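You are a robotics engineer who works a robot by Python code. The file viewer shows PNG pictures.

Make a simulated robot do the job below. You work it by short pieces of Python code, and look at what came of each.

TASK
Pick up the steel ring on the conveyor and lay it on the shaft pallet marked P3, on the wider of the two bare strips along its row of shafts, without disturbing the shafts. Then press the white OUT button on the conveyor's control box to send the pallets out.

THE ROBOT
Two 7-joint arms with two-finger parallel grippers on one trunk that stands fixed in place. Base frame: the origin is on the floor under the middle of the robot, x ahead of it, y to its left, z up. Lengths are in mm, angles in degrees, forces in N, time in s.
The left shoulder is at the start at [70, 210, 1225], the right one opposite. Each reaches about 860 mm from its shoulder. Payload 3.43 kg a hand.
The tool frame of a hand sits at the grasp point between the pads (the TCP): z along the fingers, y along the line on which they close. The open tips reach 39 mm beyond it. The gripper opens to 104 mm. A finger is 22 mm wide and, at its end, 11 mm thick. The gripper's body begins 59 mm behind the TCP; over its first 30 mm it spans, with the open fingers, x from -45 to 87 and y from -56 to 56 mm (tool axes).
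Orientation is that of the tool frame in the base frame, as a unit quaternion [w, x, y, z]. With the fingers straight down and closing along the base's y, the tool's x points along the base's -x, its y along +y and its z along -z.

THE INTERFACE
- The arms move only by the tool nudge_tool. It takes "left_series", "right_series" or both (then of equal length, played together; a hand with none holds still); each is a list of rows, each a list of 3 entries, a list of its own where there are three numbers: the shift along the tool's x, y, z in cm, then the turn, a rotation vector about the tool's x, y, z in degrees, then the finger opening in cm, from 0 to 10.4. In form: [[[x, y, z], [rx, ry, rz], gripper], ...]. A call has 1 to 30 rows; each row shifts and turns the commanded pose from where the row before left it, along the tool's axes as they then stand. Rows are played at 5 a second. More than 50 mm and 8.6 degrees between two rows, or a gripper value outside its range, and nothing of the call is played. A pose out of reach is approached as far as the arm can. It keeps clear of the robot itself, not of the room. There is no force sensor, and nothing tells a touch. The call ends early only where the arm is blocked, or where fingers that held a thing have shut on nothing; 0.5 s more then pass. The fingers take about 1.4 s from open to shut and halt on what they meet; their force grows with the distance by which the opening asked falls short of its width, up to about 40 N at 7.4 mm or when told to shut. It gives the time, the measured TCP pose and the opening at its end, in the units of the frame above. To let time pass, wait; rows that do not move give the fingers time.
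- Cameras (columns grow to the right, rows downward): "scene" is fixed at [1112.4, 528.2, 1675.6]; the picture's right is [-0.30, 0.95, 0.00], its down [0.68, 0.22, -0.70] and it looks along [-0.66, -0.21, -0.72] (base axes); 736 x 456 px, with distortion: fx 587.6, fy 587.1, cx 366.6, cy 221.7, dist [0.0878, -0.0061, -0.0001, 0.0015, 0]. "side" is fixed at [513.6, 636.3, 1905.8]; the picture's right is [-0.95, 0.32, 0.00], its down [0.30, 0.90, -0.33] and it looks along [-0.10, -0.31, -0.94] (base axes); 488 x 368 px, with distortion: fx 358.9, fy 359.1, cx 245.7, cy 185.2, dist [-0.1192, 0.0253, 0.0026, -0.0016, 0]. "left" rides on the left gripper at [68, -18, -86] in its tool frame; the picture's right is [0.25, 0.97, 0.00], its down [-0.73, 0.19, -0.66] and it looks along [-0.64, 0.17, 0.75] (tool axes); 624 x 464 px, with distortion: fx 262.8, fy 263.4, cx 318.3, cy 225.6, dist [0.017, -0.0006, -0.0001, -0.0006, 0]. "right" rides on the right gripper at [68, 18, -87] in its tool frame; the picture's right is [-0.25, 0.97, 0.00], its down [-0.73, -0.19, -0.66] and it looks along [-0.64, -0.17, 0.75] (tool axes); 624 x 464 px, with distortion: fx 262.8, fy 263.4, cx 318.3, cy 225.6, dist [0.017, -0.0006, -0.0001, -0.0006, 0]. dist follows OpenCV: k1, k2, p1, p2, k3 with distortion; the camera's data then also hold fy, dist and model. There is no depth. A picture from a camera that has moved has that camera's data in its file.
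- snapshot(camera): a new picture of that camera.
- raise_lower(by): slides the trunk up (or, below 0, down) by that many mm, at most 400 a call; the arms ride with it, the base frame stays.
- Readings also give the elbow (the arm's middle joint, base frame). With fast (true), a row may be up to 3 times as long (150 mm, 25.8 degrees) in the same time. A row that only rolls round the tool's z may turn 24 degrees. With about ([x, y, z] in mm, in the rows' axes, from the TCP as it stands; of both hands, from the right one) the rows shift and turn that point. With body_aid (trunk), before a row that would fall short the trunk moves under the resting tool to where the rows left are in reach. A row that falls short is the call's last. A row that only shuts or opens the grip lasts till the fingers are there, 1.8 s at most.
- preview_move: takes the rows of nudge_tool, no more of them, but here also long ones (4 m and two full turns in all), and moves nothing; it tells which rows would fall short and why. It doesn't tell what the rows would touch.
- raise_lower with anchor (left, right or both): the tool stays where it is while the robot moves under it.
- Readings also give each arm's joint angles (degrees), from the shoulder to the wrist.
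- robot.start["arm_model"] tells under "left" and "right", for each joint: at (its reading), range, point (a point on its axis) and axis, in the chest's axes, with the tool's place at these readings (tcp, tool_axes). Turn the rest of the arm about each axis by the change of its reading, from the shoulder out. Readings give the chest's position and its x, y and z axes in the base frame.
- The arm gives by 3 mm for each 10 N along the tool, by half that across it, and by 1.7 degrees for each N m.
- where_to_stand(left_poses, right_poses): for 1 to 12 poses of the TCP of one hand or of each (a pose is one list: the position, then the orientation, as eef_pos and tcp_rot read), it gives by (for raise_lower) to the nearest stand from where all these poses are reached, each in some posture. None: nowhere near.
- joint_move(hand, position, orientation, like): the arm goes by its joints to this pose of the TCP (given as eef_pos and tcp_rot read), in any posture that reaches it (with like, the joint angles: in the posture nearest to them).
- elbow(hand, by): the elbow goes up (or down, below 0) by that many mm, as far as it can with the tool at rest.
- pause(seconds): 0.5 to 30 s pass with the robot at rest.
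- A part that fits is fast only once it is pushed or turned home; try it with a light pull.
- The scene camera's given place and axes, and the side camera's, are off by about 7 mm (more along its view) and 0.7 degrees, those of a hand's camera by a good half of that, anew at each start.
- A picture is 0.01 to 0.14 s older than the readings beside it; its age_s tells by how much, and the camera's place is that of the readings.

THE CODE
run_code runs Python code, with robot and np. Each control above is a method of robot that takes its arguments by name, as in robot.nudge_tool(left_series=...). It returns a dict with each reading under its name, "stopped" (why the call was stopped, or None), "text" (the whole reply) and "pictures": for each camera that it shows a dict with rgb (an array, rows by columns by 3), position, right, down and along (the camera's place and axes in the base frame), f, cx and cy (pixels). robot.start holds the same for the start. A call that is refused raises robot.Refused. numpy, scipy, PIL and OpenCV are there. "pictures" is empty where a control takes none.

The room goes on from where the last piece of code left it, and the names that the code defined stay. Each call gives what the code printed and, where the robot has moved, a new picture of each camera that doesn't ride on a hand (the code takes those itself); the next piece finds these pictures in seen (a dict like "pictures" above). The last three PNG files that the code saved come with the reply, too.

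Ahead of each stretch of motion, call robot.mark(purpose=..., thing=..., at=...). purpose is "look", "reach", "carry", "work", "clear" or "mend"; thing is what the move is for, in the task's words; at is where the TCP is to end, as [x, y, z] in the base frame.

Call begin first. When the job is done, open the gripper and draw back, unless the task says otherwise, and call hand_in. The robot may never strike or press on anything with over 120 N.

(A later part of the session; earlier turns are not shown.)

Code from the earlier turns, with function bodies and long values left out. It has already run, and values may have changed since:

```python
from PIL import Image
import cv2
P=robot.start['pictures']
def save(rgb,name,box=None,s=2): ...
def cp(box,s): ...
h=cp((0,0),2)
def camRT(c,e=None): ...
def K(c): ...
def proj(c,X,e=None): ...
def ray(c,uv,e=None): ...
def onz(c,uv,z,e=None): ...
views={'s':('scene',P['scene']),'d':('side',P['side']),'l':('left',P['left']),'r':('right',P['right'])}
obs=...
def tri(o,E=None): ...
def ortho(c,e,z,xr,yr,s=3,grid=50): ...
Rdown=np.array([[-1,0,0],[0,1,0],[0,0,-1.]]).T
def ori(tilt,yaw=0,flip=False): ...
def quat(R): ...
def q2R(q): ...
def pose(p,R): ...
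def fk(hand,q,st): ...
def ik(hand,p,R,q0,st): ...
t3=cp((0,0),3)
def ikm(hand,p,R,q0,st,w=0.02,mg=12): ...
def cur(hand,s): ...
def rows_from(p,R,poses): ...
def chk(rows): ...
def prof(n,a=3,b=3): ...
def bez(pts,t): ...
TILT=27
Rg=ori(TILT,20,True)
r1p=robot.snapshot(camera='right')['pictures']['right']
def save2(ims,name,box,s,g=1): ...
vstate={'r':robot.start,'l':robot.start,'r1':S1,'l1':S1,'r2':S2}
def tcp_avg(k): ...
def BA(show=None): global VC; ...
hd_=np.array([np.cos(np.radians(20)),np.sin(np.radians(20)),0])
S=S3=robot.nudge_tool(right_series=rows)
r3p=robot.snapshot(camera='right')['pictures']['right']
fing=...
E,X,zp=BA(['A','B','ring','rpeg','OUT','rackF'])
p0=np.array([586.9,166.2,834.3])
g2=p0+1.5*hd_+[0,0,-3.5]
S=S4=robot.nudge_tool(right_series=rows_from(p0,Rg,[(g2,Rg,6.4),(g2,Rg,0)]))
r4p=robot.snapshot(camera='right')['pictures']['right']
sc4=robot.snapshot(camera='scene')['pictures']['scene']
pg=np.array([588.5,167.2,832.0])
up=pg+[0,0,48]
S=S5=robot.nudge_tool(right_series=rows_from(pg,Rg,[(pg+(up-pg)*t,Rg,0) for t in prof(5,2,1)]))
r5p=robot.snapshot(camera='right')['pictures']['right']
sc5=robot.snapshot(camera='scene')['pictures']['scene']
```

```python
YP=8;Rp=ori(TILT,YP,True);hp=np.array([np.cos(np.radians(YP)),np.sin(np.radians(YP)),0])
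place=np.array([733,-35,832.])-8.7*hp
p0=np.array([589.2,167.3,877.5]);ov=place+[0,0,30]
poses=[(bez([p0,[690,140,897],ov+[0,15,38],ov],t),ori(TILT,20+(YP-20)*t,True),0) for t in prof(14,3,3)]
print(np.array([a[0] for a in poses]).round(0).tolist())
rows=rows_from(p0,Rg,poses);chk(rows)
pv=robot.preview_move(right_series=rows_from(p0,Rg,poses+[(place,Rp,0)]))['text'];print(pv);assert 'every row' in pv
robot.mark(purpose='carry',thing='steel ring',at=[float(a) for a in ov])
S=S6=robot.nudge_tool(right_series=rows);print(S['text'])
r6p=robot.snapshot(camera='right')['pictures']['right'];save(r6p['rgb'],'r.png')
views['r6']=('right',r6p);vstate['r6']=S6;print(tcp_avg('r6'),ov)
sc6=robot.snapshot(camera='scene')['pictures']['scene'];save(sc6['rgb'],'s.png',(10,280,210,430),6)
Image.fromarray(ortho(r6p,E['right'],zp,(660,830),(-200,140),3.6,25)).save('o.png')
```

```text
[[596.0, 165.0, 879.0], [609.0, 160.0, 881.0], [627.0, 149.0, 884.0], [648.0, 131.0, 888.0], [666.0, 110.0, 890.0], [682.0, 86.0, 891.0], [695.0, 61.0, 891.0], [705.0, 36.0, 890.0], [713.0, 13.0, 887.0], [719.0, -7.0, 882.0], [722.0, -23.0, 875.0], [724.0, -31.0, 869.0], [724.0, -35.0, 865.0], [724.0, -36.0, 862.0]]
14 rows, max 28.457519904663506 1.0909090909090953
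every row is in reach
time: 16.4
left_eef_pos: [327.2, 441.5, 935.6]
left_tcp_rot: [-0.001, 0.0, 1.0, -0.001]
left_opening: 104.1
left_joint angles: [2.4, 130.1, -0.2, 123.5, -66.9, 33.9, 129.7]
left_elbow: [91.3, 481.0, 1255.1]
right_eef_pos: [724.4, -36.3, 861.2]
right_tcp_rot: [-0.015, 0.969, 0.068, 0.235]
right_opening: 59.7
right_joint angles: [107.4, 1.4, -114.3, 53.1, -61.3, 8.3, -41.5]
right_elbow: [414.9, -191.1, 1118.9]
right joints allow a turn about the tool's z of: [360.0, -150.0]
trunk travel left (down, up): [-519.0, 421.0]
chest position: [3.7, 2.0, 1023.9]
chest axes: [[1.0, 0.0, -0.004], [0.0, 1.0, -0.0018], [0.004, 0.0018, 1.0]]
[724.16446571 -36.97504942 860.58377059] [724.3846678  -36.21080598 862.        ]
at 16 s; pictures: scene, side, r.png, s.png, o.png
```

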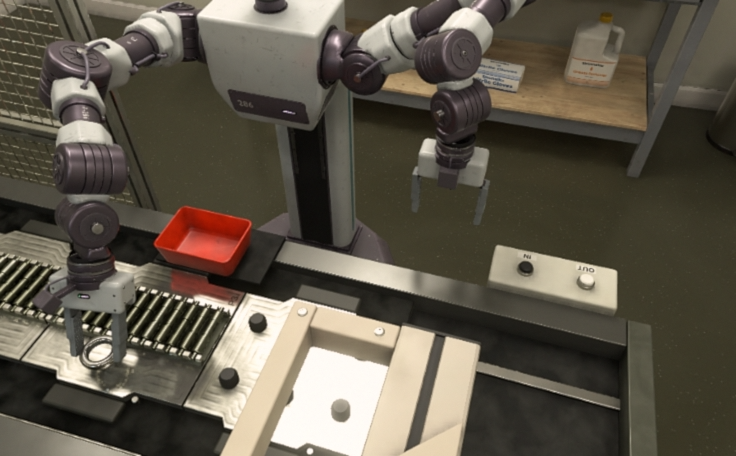

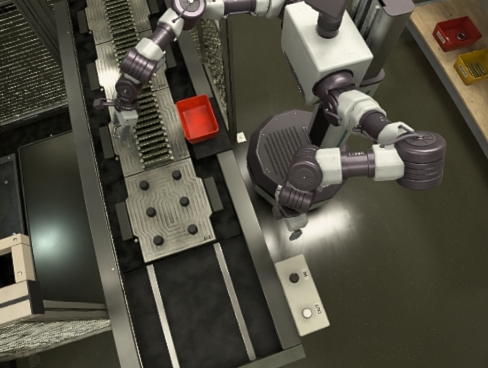

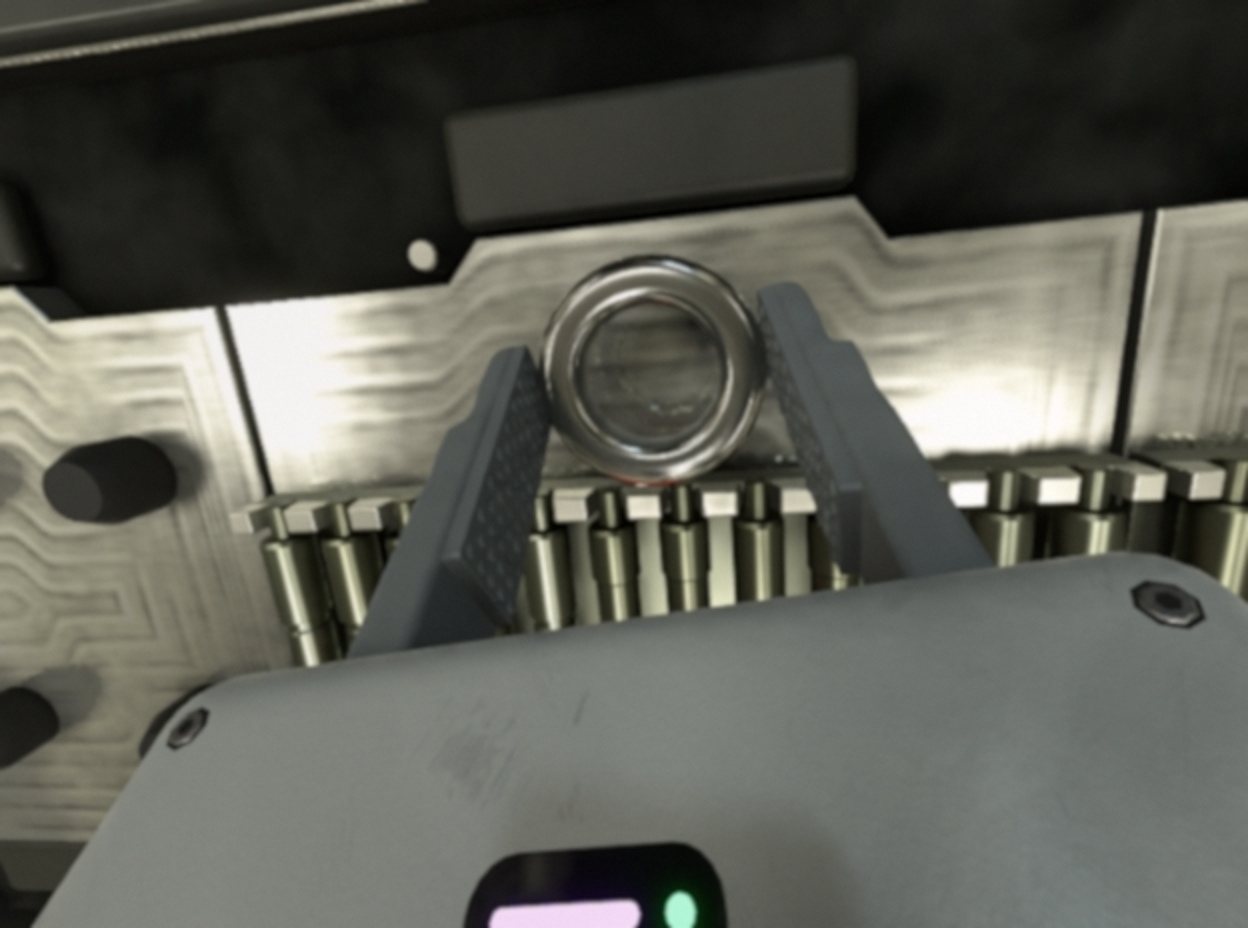

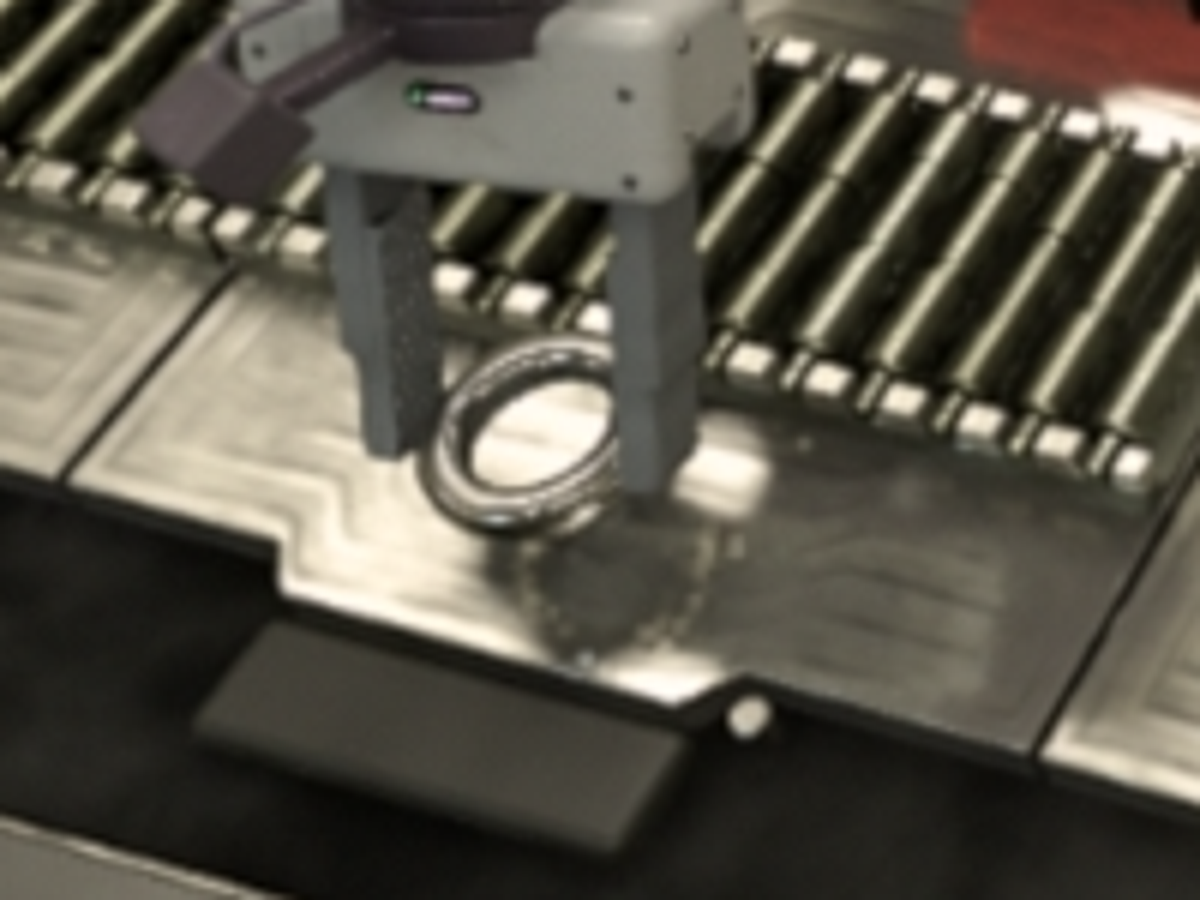

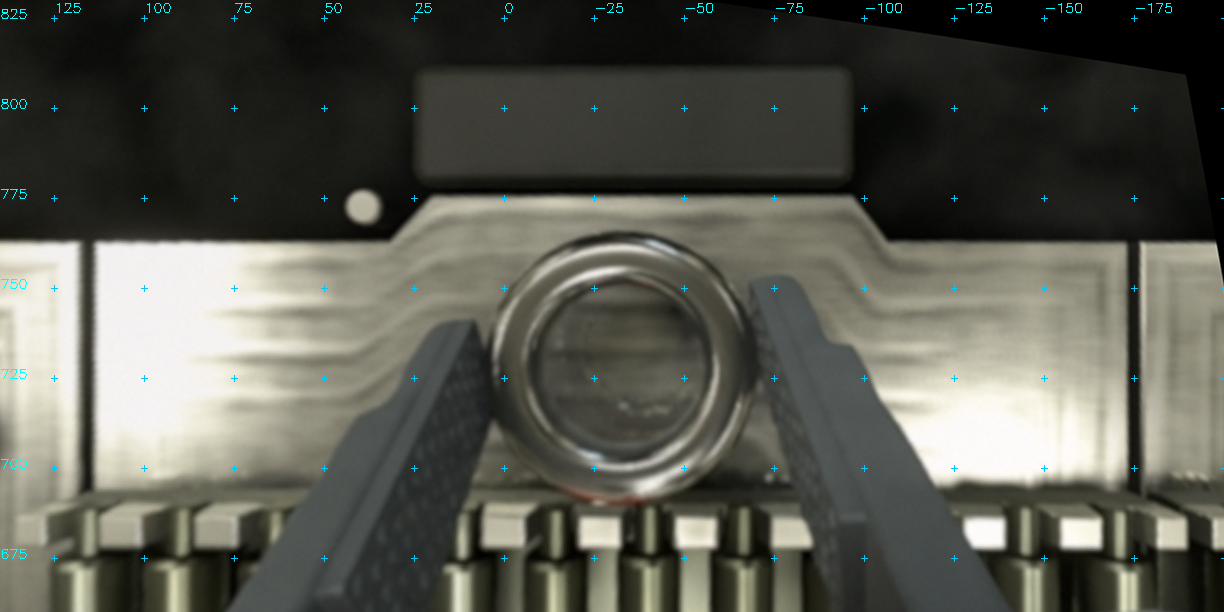

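```python
p0=np.array([724.3,-36.6,861.1]);pl=p0+[-1.3,0,-30]
robot.mark(purpose='carry',thing='steel ring',at=[float(a) for a in pl])
S=S7=robot.nudge_tool(right_series=rows_from(p0,Rp,[(p0+(pl-p0)*t,Rp,0) for t in prof(6,1,4)]));print(S['text'])
r7p=robot.snapshot(camera='right')['pictures']['right'];save(r7p['rgb'],'r.png')
views['r7']=('right',r7p);vstate['r7']=S7;print(tcp_avg('r7'),pl)
sc7=robot.snapshot(camera='scene')['pictures']['scene'];save(sc7['rgb'],'s.png',(10,280,210,430),6)
save2([r6p['rgb'],r7p['rgb']],'o.png',(255,115,400,255),5)
```

```text
time: 17.8
left_eef_pos: [327.1, 441.5, 935.5]
left_tcp_rot: [-0.001, 0.0, 1.0, -0.001]
left_opening: 104.1
left_joint angles: [2.4, 130.1, -0.2, 123.5, -66.9, 33.9, 129.7]
left_elbow: [91.3, 481.0, 1255.1]
right_eef_pos: [724.2, -36.0, 833.0]
right_tcp_rot: [-0.015, 0.969, 0.068, 0.235]
right_opening: 59.7
right_joint angles: [104.6, 1.9, -114.6, 54.0, -59.4, 5.8, -41.0]
right_elbow: [417.6, -194.9, 1104.6]
right joints allow a turn about the tool's z of: [360.0, -150.0]
trunk travel left (down, up): [-519.0, 421.0]
chest position: [3.6, 2.1, 1023.9]
chest axes: [[1.0, 0.0, -0.0039], [0.0, 1.0, -0.0019], [0.0039, 0.0019, 1.0]]
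[724.46446571 -36.47504942 832.98377059] [723.  -36.6 831.1]
at 18 s; pictures: scene, side, r.png, s.png, o.png
```

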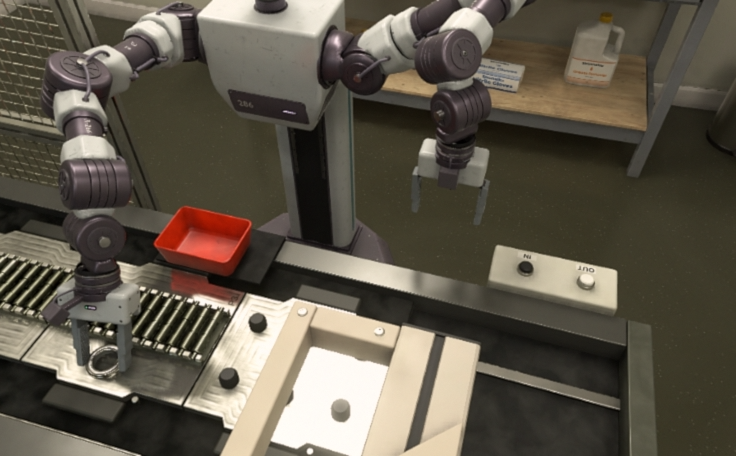

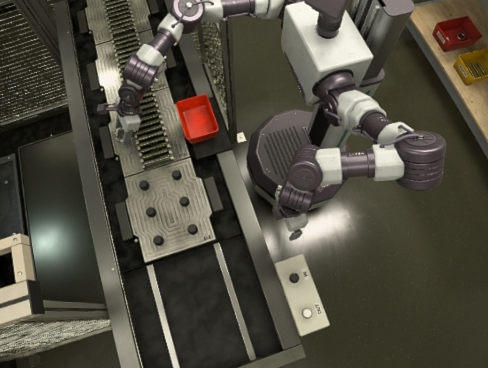

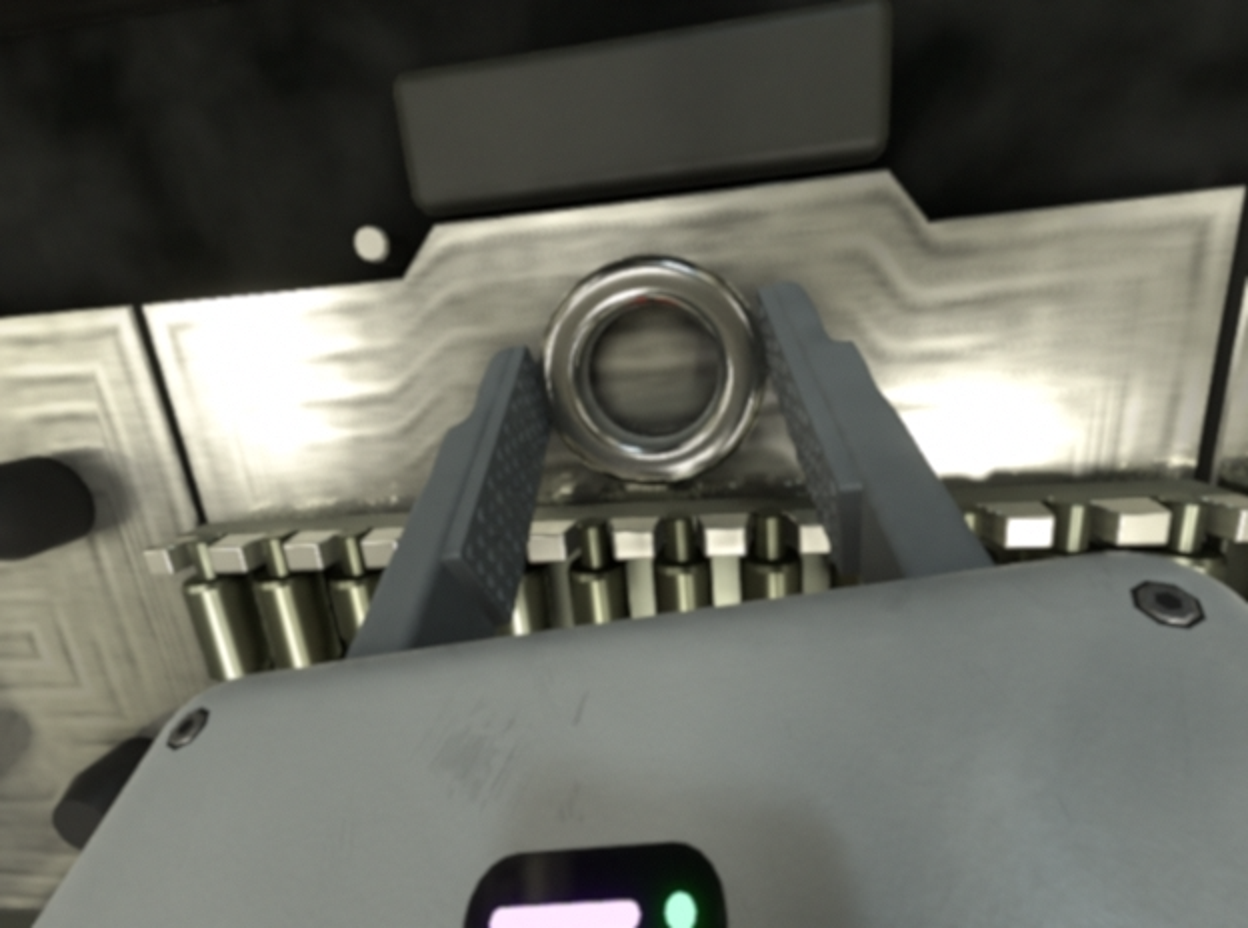

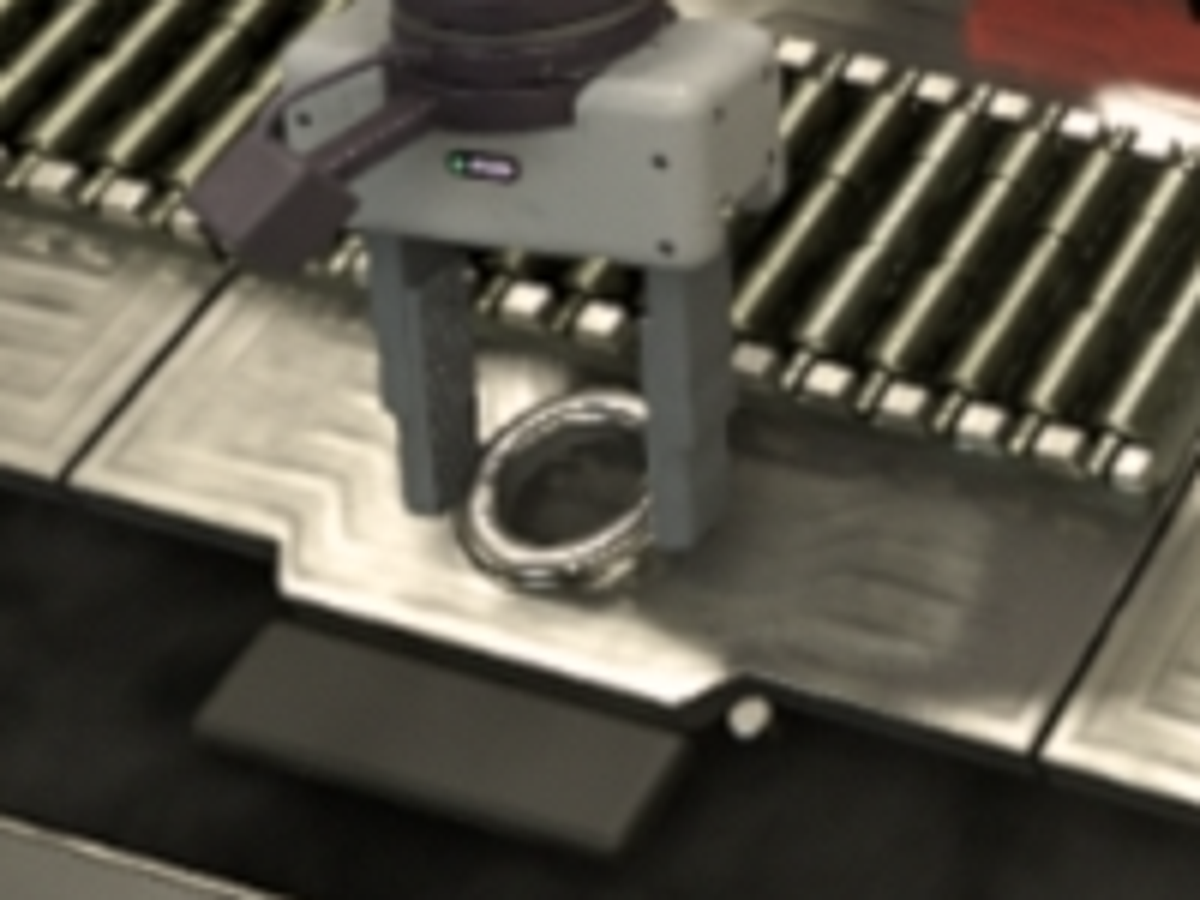

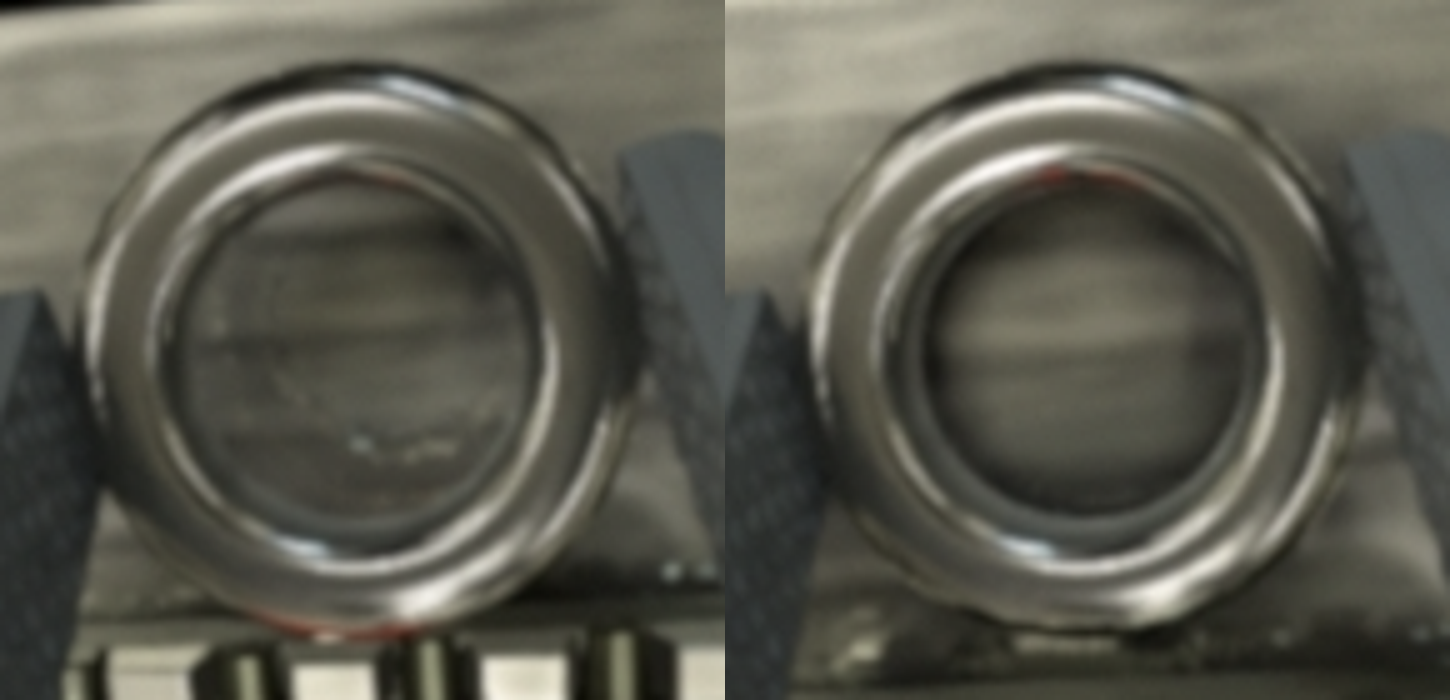

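```python
back=np.array([590,-55,1000.])
poses=[(pl,Rp,7.0)]+[(bez([pl,pl+[0,0,90],back+[70,10,-25],back],t),Rp,7.0 if i<1 else 8.5) for i,t in enumerate(prof(10,3,2))]
rows=rows_from(pl,Rp,poses);chk(rows);print(np.array([a[0] for a in poses]).round(0).tolist())
pv=robot.preview_move(right_series=rows)['text'];print(pv);assert 'every row' in pv
robot.mark(purpose='clear',thing='steel ring',at=[float(a) for a in back])
S=S8=robot.nudge_tool(right_series=rows);print(S['text'])
r8p=robot.snapshot(camera='right')['pictures']['right'];save(r8p['rgb'],'r.png')
sc8=robot.snapshot(camera='scene')['pictures']['scene'];sd8=robot.snapshot(camera='side')['pictures']['side'];save(sc8['rgb'],'s.png',(0,220,320,440),4.5)
Image.fromarray(np.vstack([ortho(cc,E[n],zp,(660,830),(-200,140),3.2,25) for n,cc in (('scene',sc8),('side',sd8))])).save('o.png')
pL=np.array([326.6,440.8,935.7]);hov=np.array([353.5,703.8,895.])
posesL=[(bez([pL,[345,640,945],hov+[0,-10,35],hov],t),Rdown,0) for t in prof(11,2,3)]
print(robot.preview_move(left_series=rows_from(pL,Rdown,posesL+[(hov+[0,0,-55],Rdown,0)]))['text'])
```

```text
11 rows, max 30.899875232506563 0.0
[[723.0, -37.0, 831.0], [723.0, -37.0, 840.0], [721.0, -37.0, 857.0], [716.0, -38.0, 881.0], [704.0, -39.0, 909.0], [688.0, -41.0, 934.0], [667.0, -44.0, 956.0], [643.0, -47.0, 974.0], [617.0, -51.0, 988.0], [599.0, -54.0, 996.0], [590.0, -55.0, 1000.0]]
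every row is in reach
time: 20.2
left_eef_pos: [327.3, 441.1, 935.6]
left_tcp_rot: [-0.001, 0.0, 1.0, -0.001]
left_opening: 104.1
left_joint angles: [2.2, 130.2, -0.1, 123.5, -66.9, 34.0, 129.8]
left_elbow: [91.3, 481.0, 1255.1]
right_eef_pos: [689.9, -37.9, 932.9]
right_tcp_rot: [-0.015, 0.97, 0.068, 0.234]
right_opening: 84.4
right_joint angles: [116.4, 5.2, -111.6, 63.9, -66.8, 10.5, -36.1]
right_elbow: [392.8, -214.2, 1173.4]
right joints allow a turn about the tool's z of: [220.0, -160.0]
trunk travel left (down, up): [-519.0, 421.0]
chest position: [3.2, 2.4, 1023.6]
chest axes: [[1.0, -0.0001, -0.0035], [0.0001, 1.0, -0.0021], [0.0035, 0.0021, 1.0]]
stopped in row 8 (right hand): the arm was blocked; the commanded pose is now the measured one
every row is in reach
at 20 s; pictures: scene, side, r.png, s.png, o.png
```

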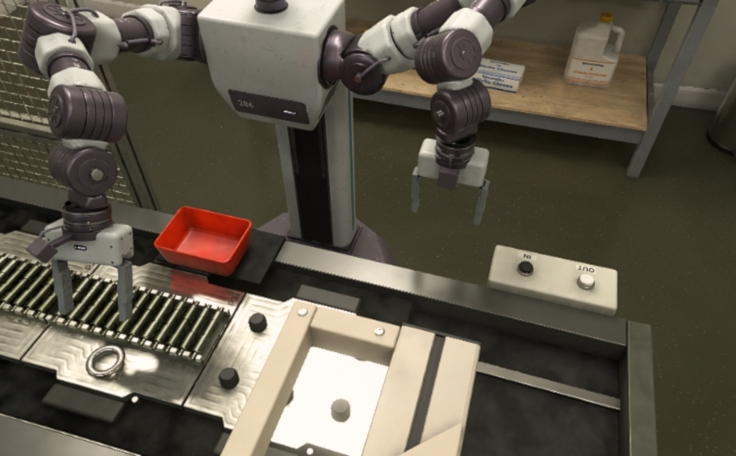

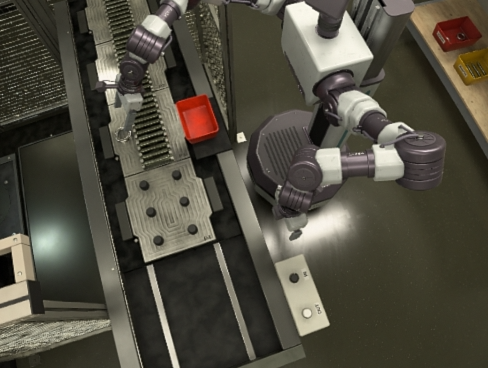

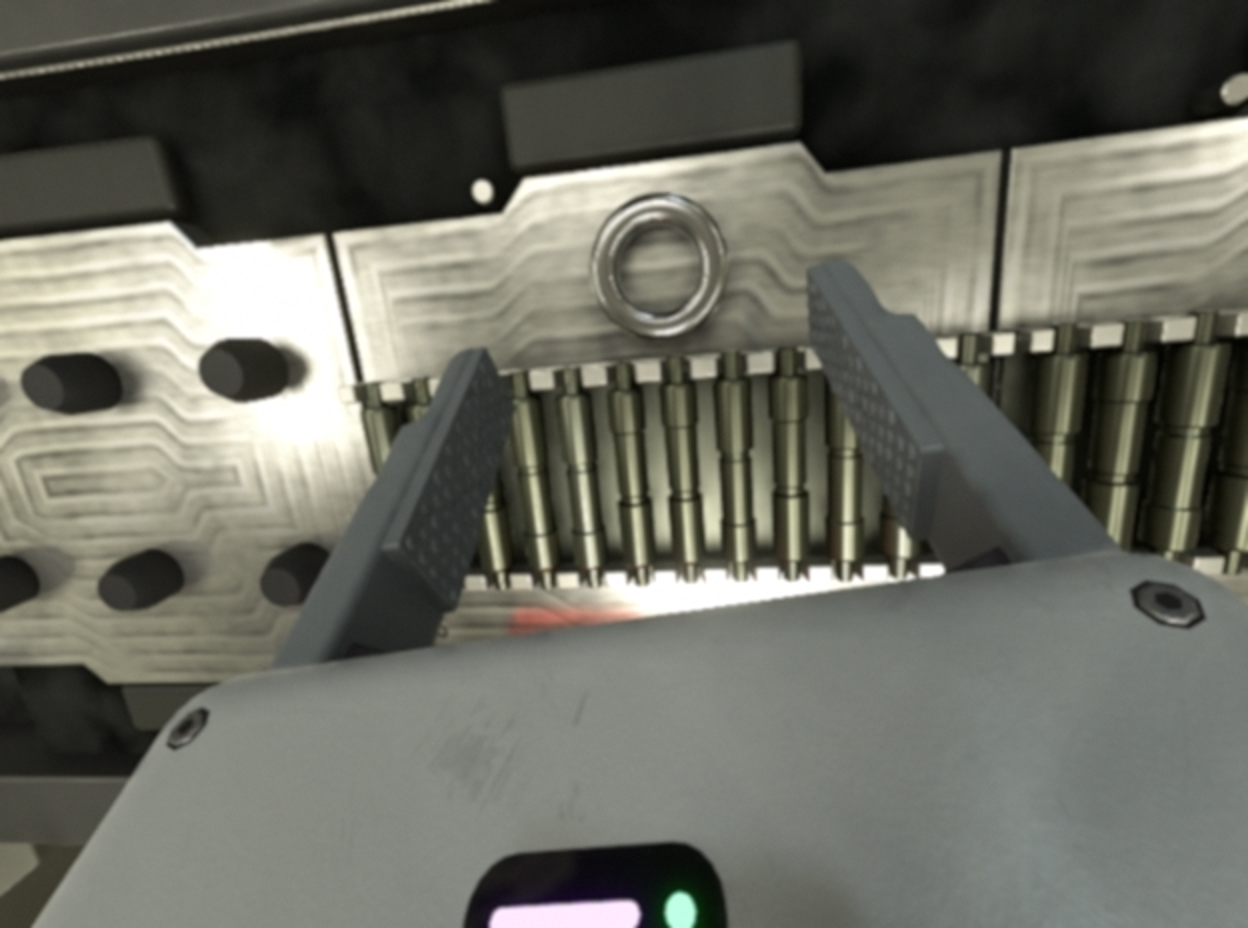

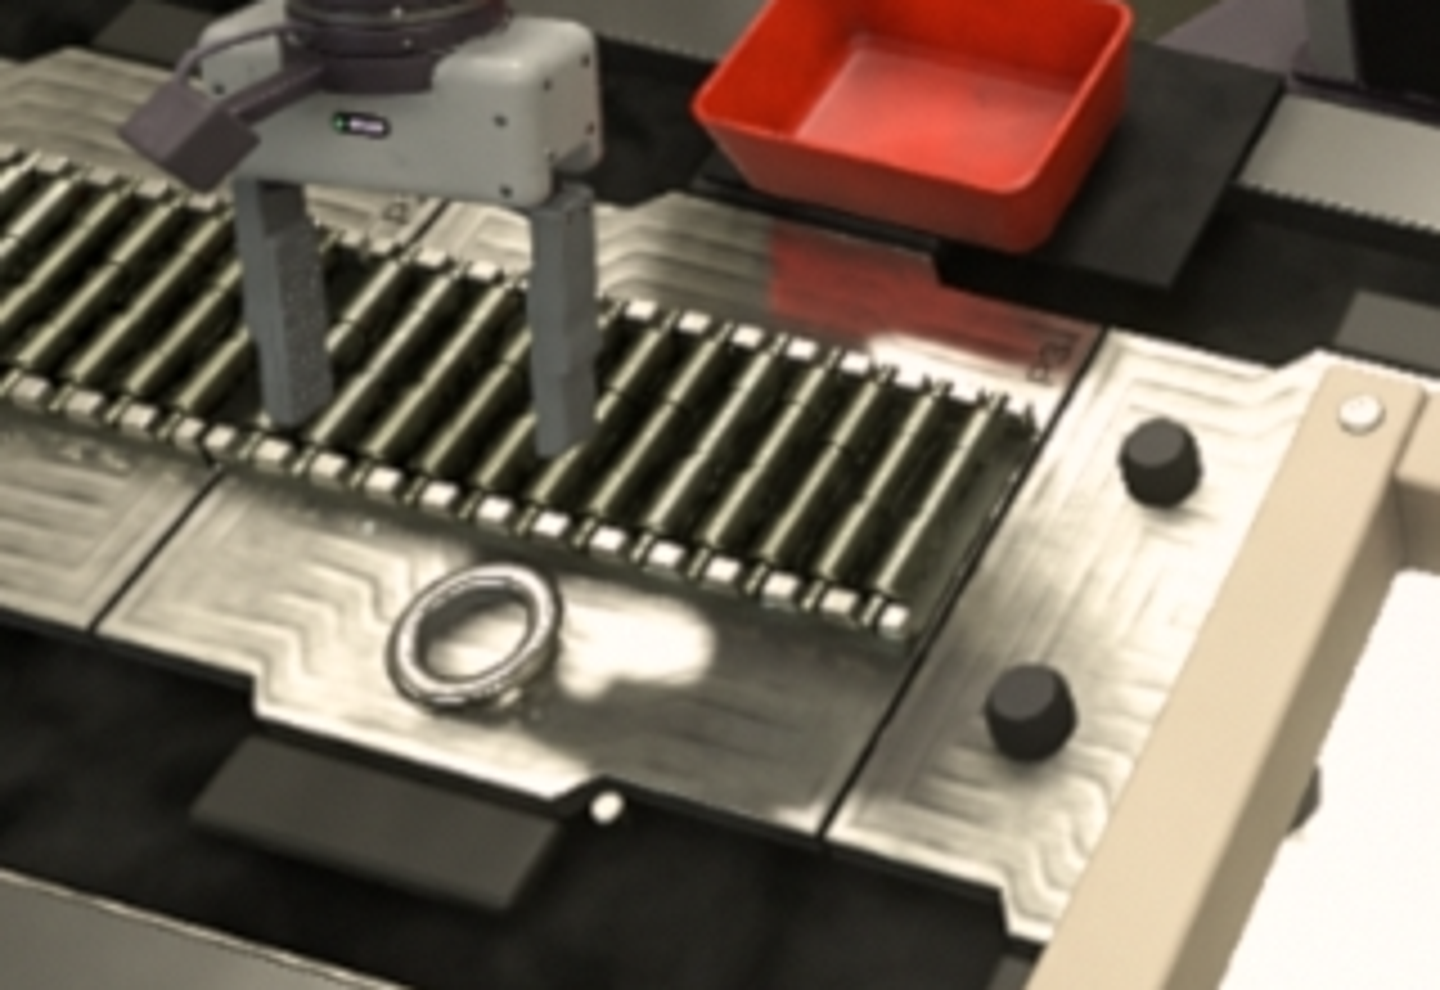

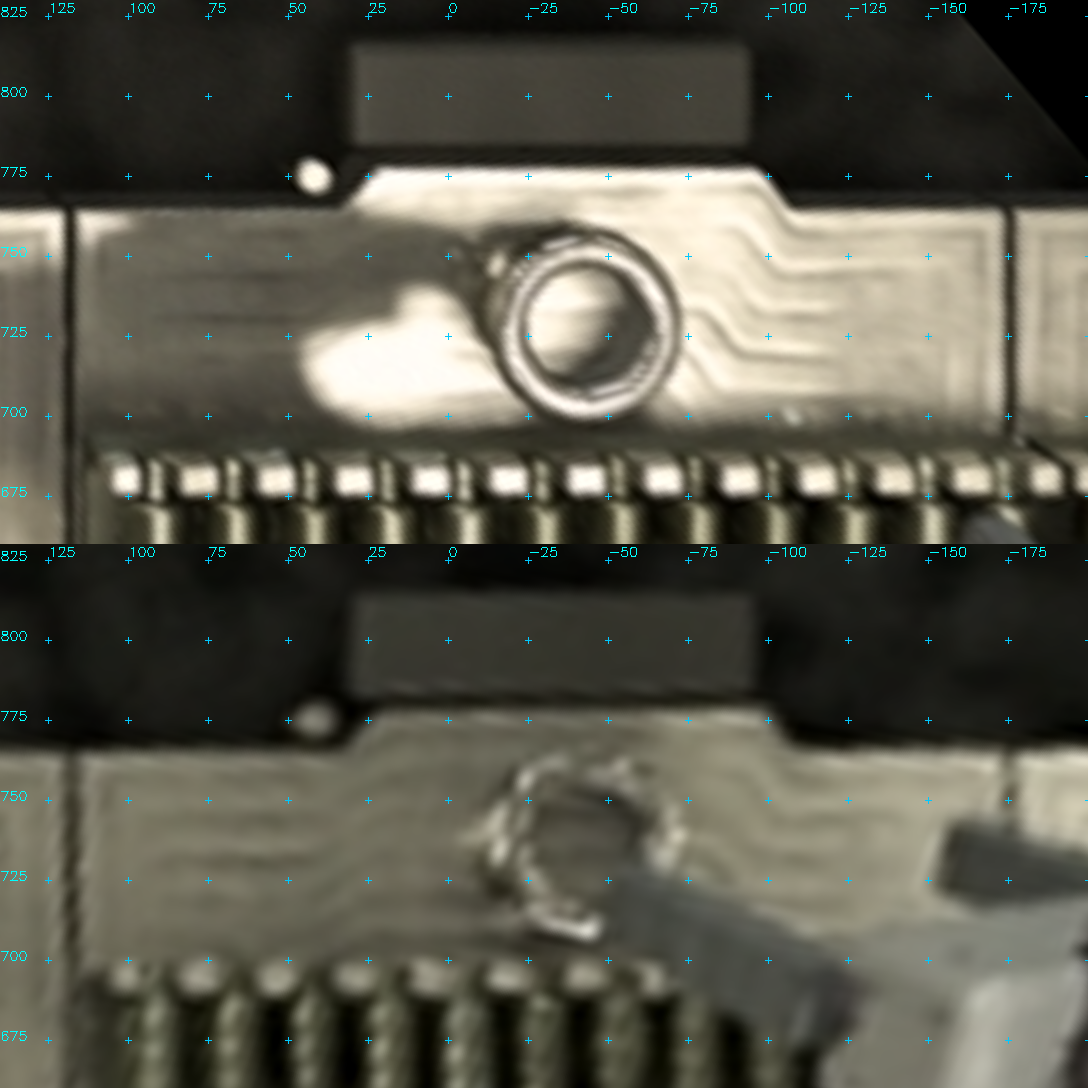

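```python
def plane_of(cc,e,a,b):
    p,d1_=ray(cc,a,e);_,d2_=ray(cc,b,e);n=np.cross(d1_,d2_);return p,n/np.linalg.norm(n)
for z in (0,400,800,1000,1200):
    print(z,'scene post',onz(P['scene'],h(165,0),z,E['scene']).round(0),onz(P['scene'],h(312,418),z,E['scene']).round(0),'side',onz(P['side'],t3(705,428),z,E['side']).round(0),'r',onz(P['right'],h(450,35),z,E['right']).round(0),onz(r1p,h(418,42),z,E['right']).round(0))
print([a.round(0) for a in fk('right',S8['right_joint angles'],S8)[2]])
save2([P['scene']['rgb'],sc8['rgb']],'s.png',(0,0,220,230),3.3,.7)
save2([P['side']['rgb'],sd8['rgb']],'d.png',(130,0,290,160),4.5,.7)
df=lambda a,b:np.clip(np.abs(cv2.GaussianBlur(np.asarray(a,float),(0,0),1)-cv2.GaussianBlur(np.asarray(b,float),(0,0),1))*5,0,255)
save(df(P['scene']['rgb'],sc8['rgb']),'o.png',None,1.6)
```

```text
0 scene post [-1702. -2115.     0.] [-260. -780.    0.] side [ 280. -260.   -0.] r [ 274. -263.    0.] [ 273. -260.    0.]
400 scene post [-1030. -1481.   400.] [  66. -466.  400.] side [329. -72. 400.] r [ 282. -151.  400.] [ 283. -127.  400.]
800 scene post [-358. -847.  800.] [ 392. -152.  800.] side [379. 117. 800.] r [290. -38. 800.] [293.   6. 800.]
1000 scene post [ -22. -530. 1000.] [ 555.    4. 1000.] side [ 403.  211. 1000.] r [ 295.   18. 1000.] [ 299.   73. 1000.]
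1200 scene post [ 313. -213. 1200.] [ 718.  161. 1200.] side [ 428.  305. 1200.] r [ 299.   74. 1200.] [ 304.  139. 1200.]
[array([  70., -139., 1024.]), array([  70., -210., 1024.]), array([ 165., -219., 1071.]), array([ 394., -214., 1172.]), array([ 551.,  -52., 1173.]), array([ 596.,  -54., 1111.]), array([ 620.,  -51., 1063.])]
at 20 s; pictures: s.png, d.png, o.png
```

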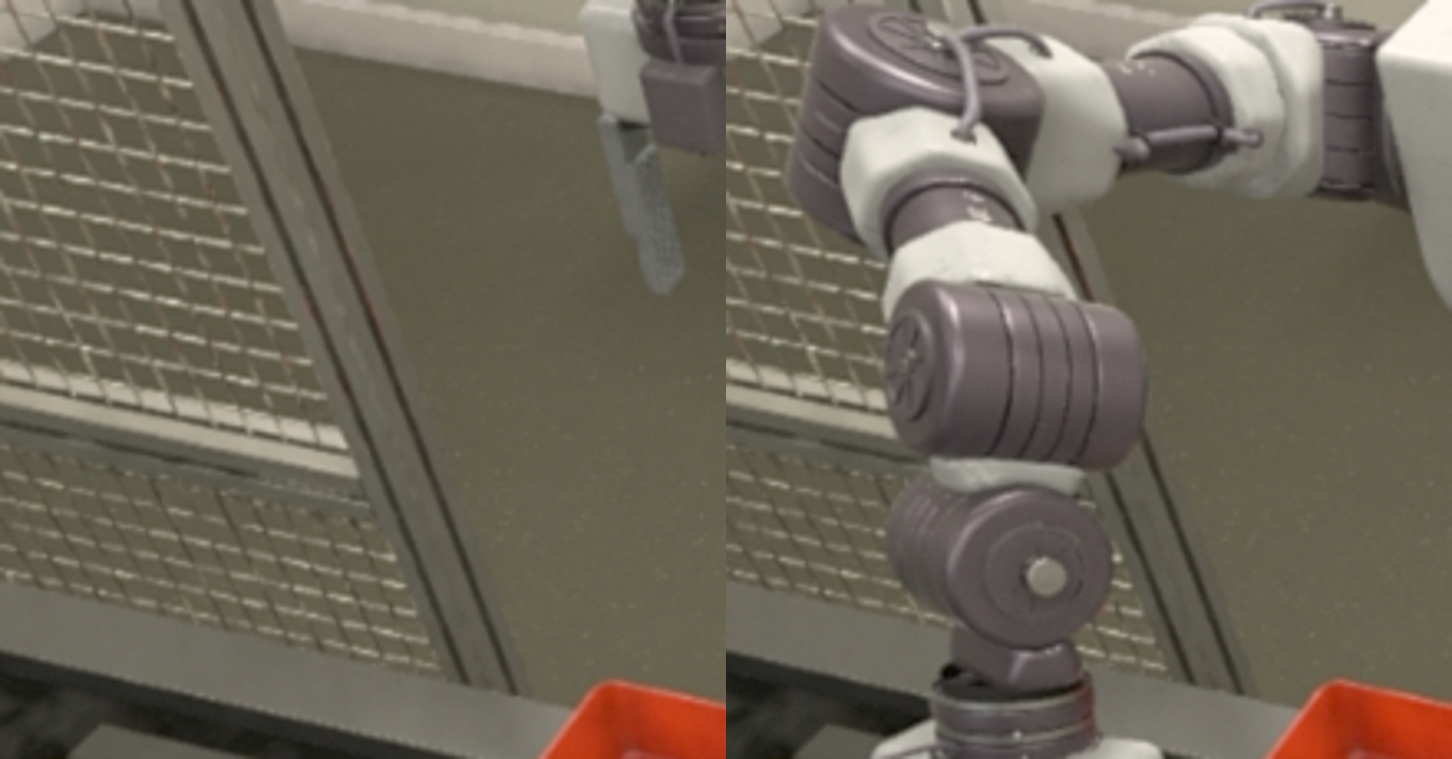

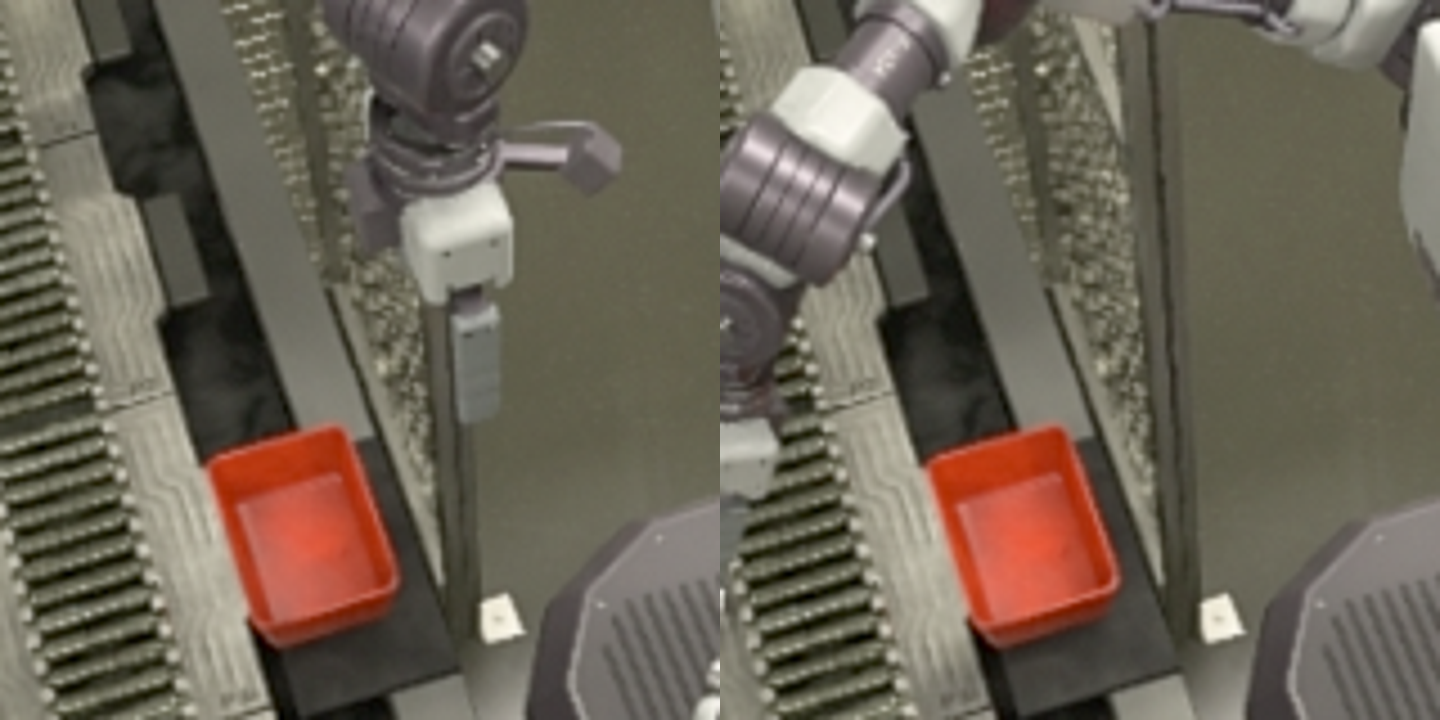

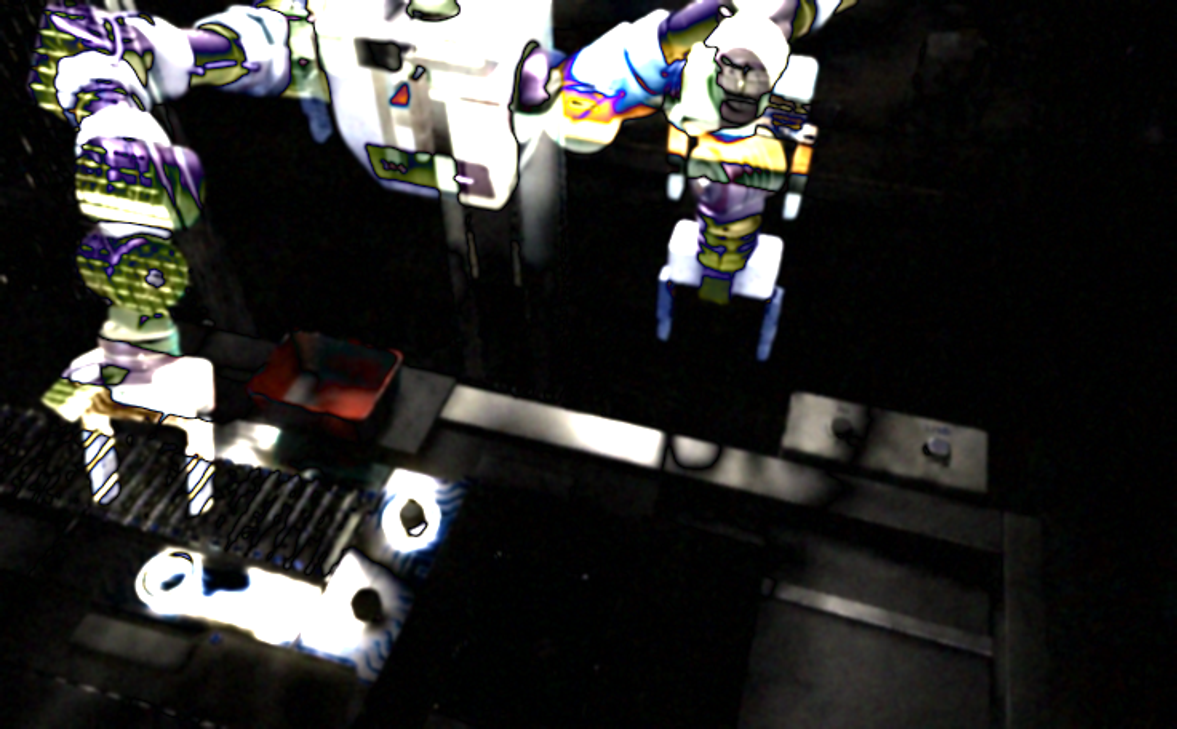

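```python
p0,R0_=cur('right',S8);back=np.array([590,125,995.])
poses=[(bez([p0,[668,50,950],back],t),ori(TILT,YP+(20-YP)*t,True),8.5) for t in prof(9,3,2)]
q=np.array(S8['right_joint angles'])
for pp,RR,_ in poses:
    q,e=ik('right',pp,RR,q,S8);el=fk('right',q,S8)[2][3];print(el.round(0),end=' ')
    assert el[1]>-214
rows=rows_from(p0,R0_,poses);chk(rows)
pv=robot.preview_move(right_series=rows)['text'];print(pv);assert 'every row' in pv
robot.mark(purpose='mend',thing='right arm away from the fence post',at=[float(a) for a in back])
S=S9=robot.nudge_tool(right_series=rows);print(S['text'])
q=np.array(S['left_joint angles'])
for pp,RR,_ in posesL+[(hov+[0,0,-55],Rdown,0)]:
    q,e=ik('left',pp,RR,q,S);f_=fk('left',q,S)[2];print(q.round(0),f_[3].round(0),f_[4].round(0))
print('shelf legs',onz(P['scene'],(247,105),0,E['scene']),onz(P['scene'],(635,175),0,E['scene']))
r9p=robot.snapshot(camera='right')['pictures']['right'];save(r9p['rgb'],'r.png')
```

```text
[ 395. -202. 1171.] [ 394. -193. 1172.] [ 391. -181. 1176.] [ 387. -167. 1181.] [ 381. -153. 1187.] [ 375. -139. 1195.] [ 366. -127. 1203.] [ 360. -119. 1210.] [ 357. -114. 1213.] 9 rows, max 33.42308408316943 1.846153846153852
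every row is in reach
time: 22.5
left_eef_pos: [327.1, 441.4, 935.6]
left_tcp_rot: [-0.001, 0.0, 1.0, -0.001]
left_opening: 104.1
left_joint angles: [2.2, 130.3, 0.0, 123.5, -66.9, 34.0, 129.8]
left_elbow: [92.7, 479.1, 1257.1]
right_eef_pos: [587.9, 125.6, 995.2]
right_tcp_rot: [-0.039, 0.957, 0.17, 0.233]
right_opening: 84.4
right_joint angles: [124.5, -9.6, -101.6, 66.0, -72.4, 14.9, -30.1]
right_elbow: [354.8, -121.3, 1215.6]
right joints allow a turn about the tool's z of: [210.0, -160.0]
trunk travel left (down, up): [-519.0, 421.0]
chest position: [3.5, 1.7, 1025.0]
chest axes: [[1.0, 0.0, -0.0032], [0.0, 1.0, -0.0023], [0.0032, 0.0023, 1.0]]
[  2. 130.  -3. 119. -68.  34. 124.] [  93.  482. 1253.] [ 305.  428. 1199.]
[  1. 130.  -8. 110. -68.  35. 114.] [  97.  484. 1250.] [ 315.  466. 1200.]
[ -3. 130. -13.  98. -67.  37. 103.] [ 111.  484. 1248.] [ 328.  514. 1198.]
[ -8. 131. -16.  88. -65.  41.  94.] [ 130.  484. 1243.] [ 339.  552. 1193.]
[-14. 131. -18.  79. -63.  45.  88.] [ 151.  484. 1236.] [ 348.  582. 1186.]
[-19. 130. -19.  71. -61.  49.  85.] [ 170.  486. 1226.] [ 354.  605. 1177.]
[-24. 130. -20.  66. -59.  52.  83.] [ 184.  488. 1215.] [ 359.  622. 1167.]
[-27. 129. -20.  62. -57.  54.  82.] [ 193.  491. 1204.] [ 361.  633. 1156.]
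[-29. 128. -20.  60. -56.  54.  82.] [ 197.  494. 1197.] [ 362.  639. 1148.]
[-30. 128. -20.  60. -55.  54.  82.] [ 199.  496. 1193.] [ 362.  642. 1142.]
[-30. 127. -20.  60. -55.  54.  82.] [ 199.  497. 1191.] [ 362.  643. 1139.]
[-33. 123. -16.  63. -52.  47.  85.] [ 194.  512. 1164.] [ 358.  649. 1091.]
shelf legs [-1017.80782744  -735.57549533     0.        ] [-1016.08918552  1040.88740379     0.        ]
at 22 s; pictures: scene, side, r.png
```

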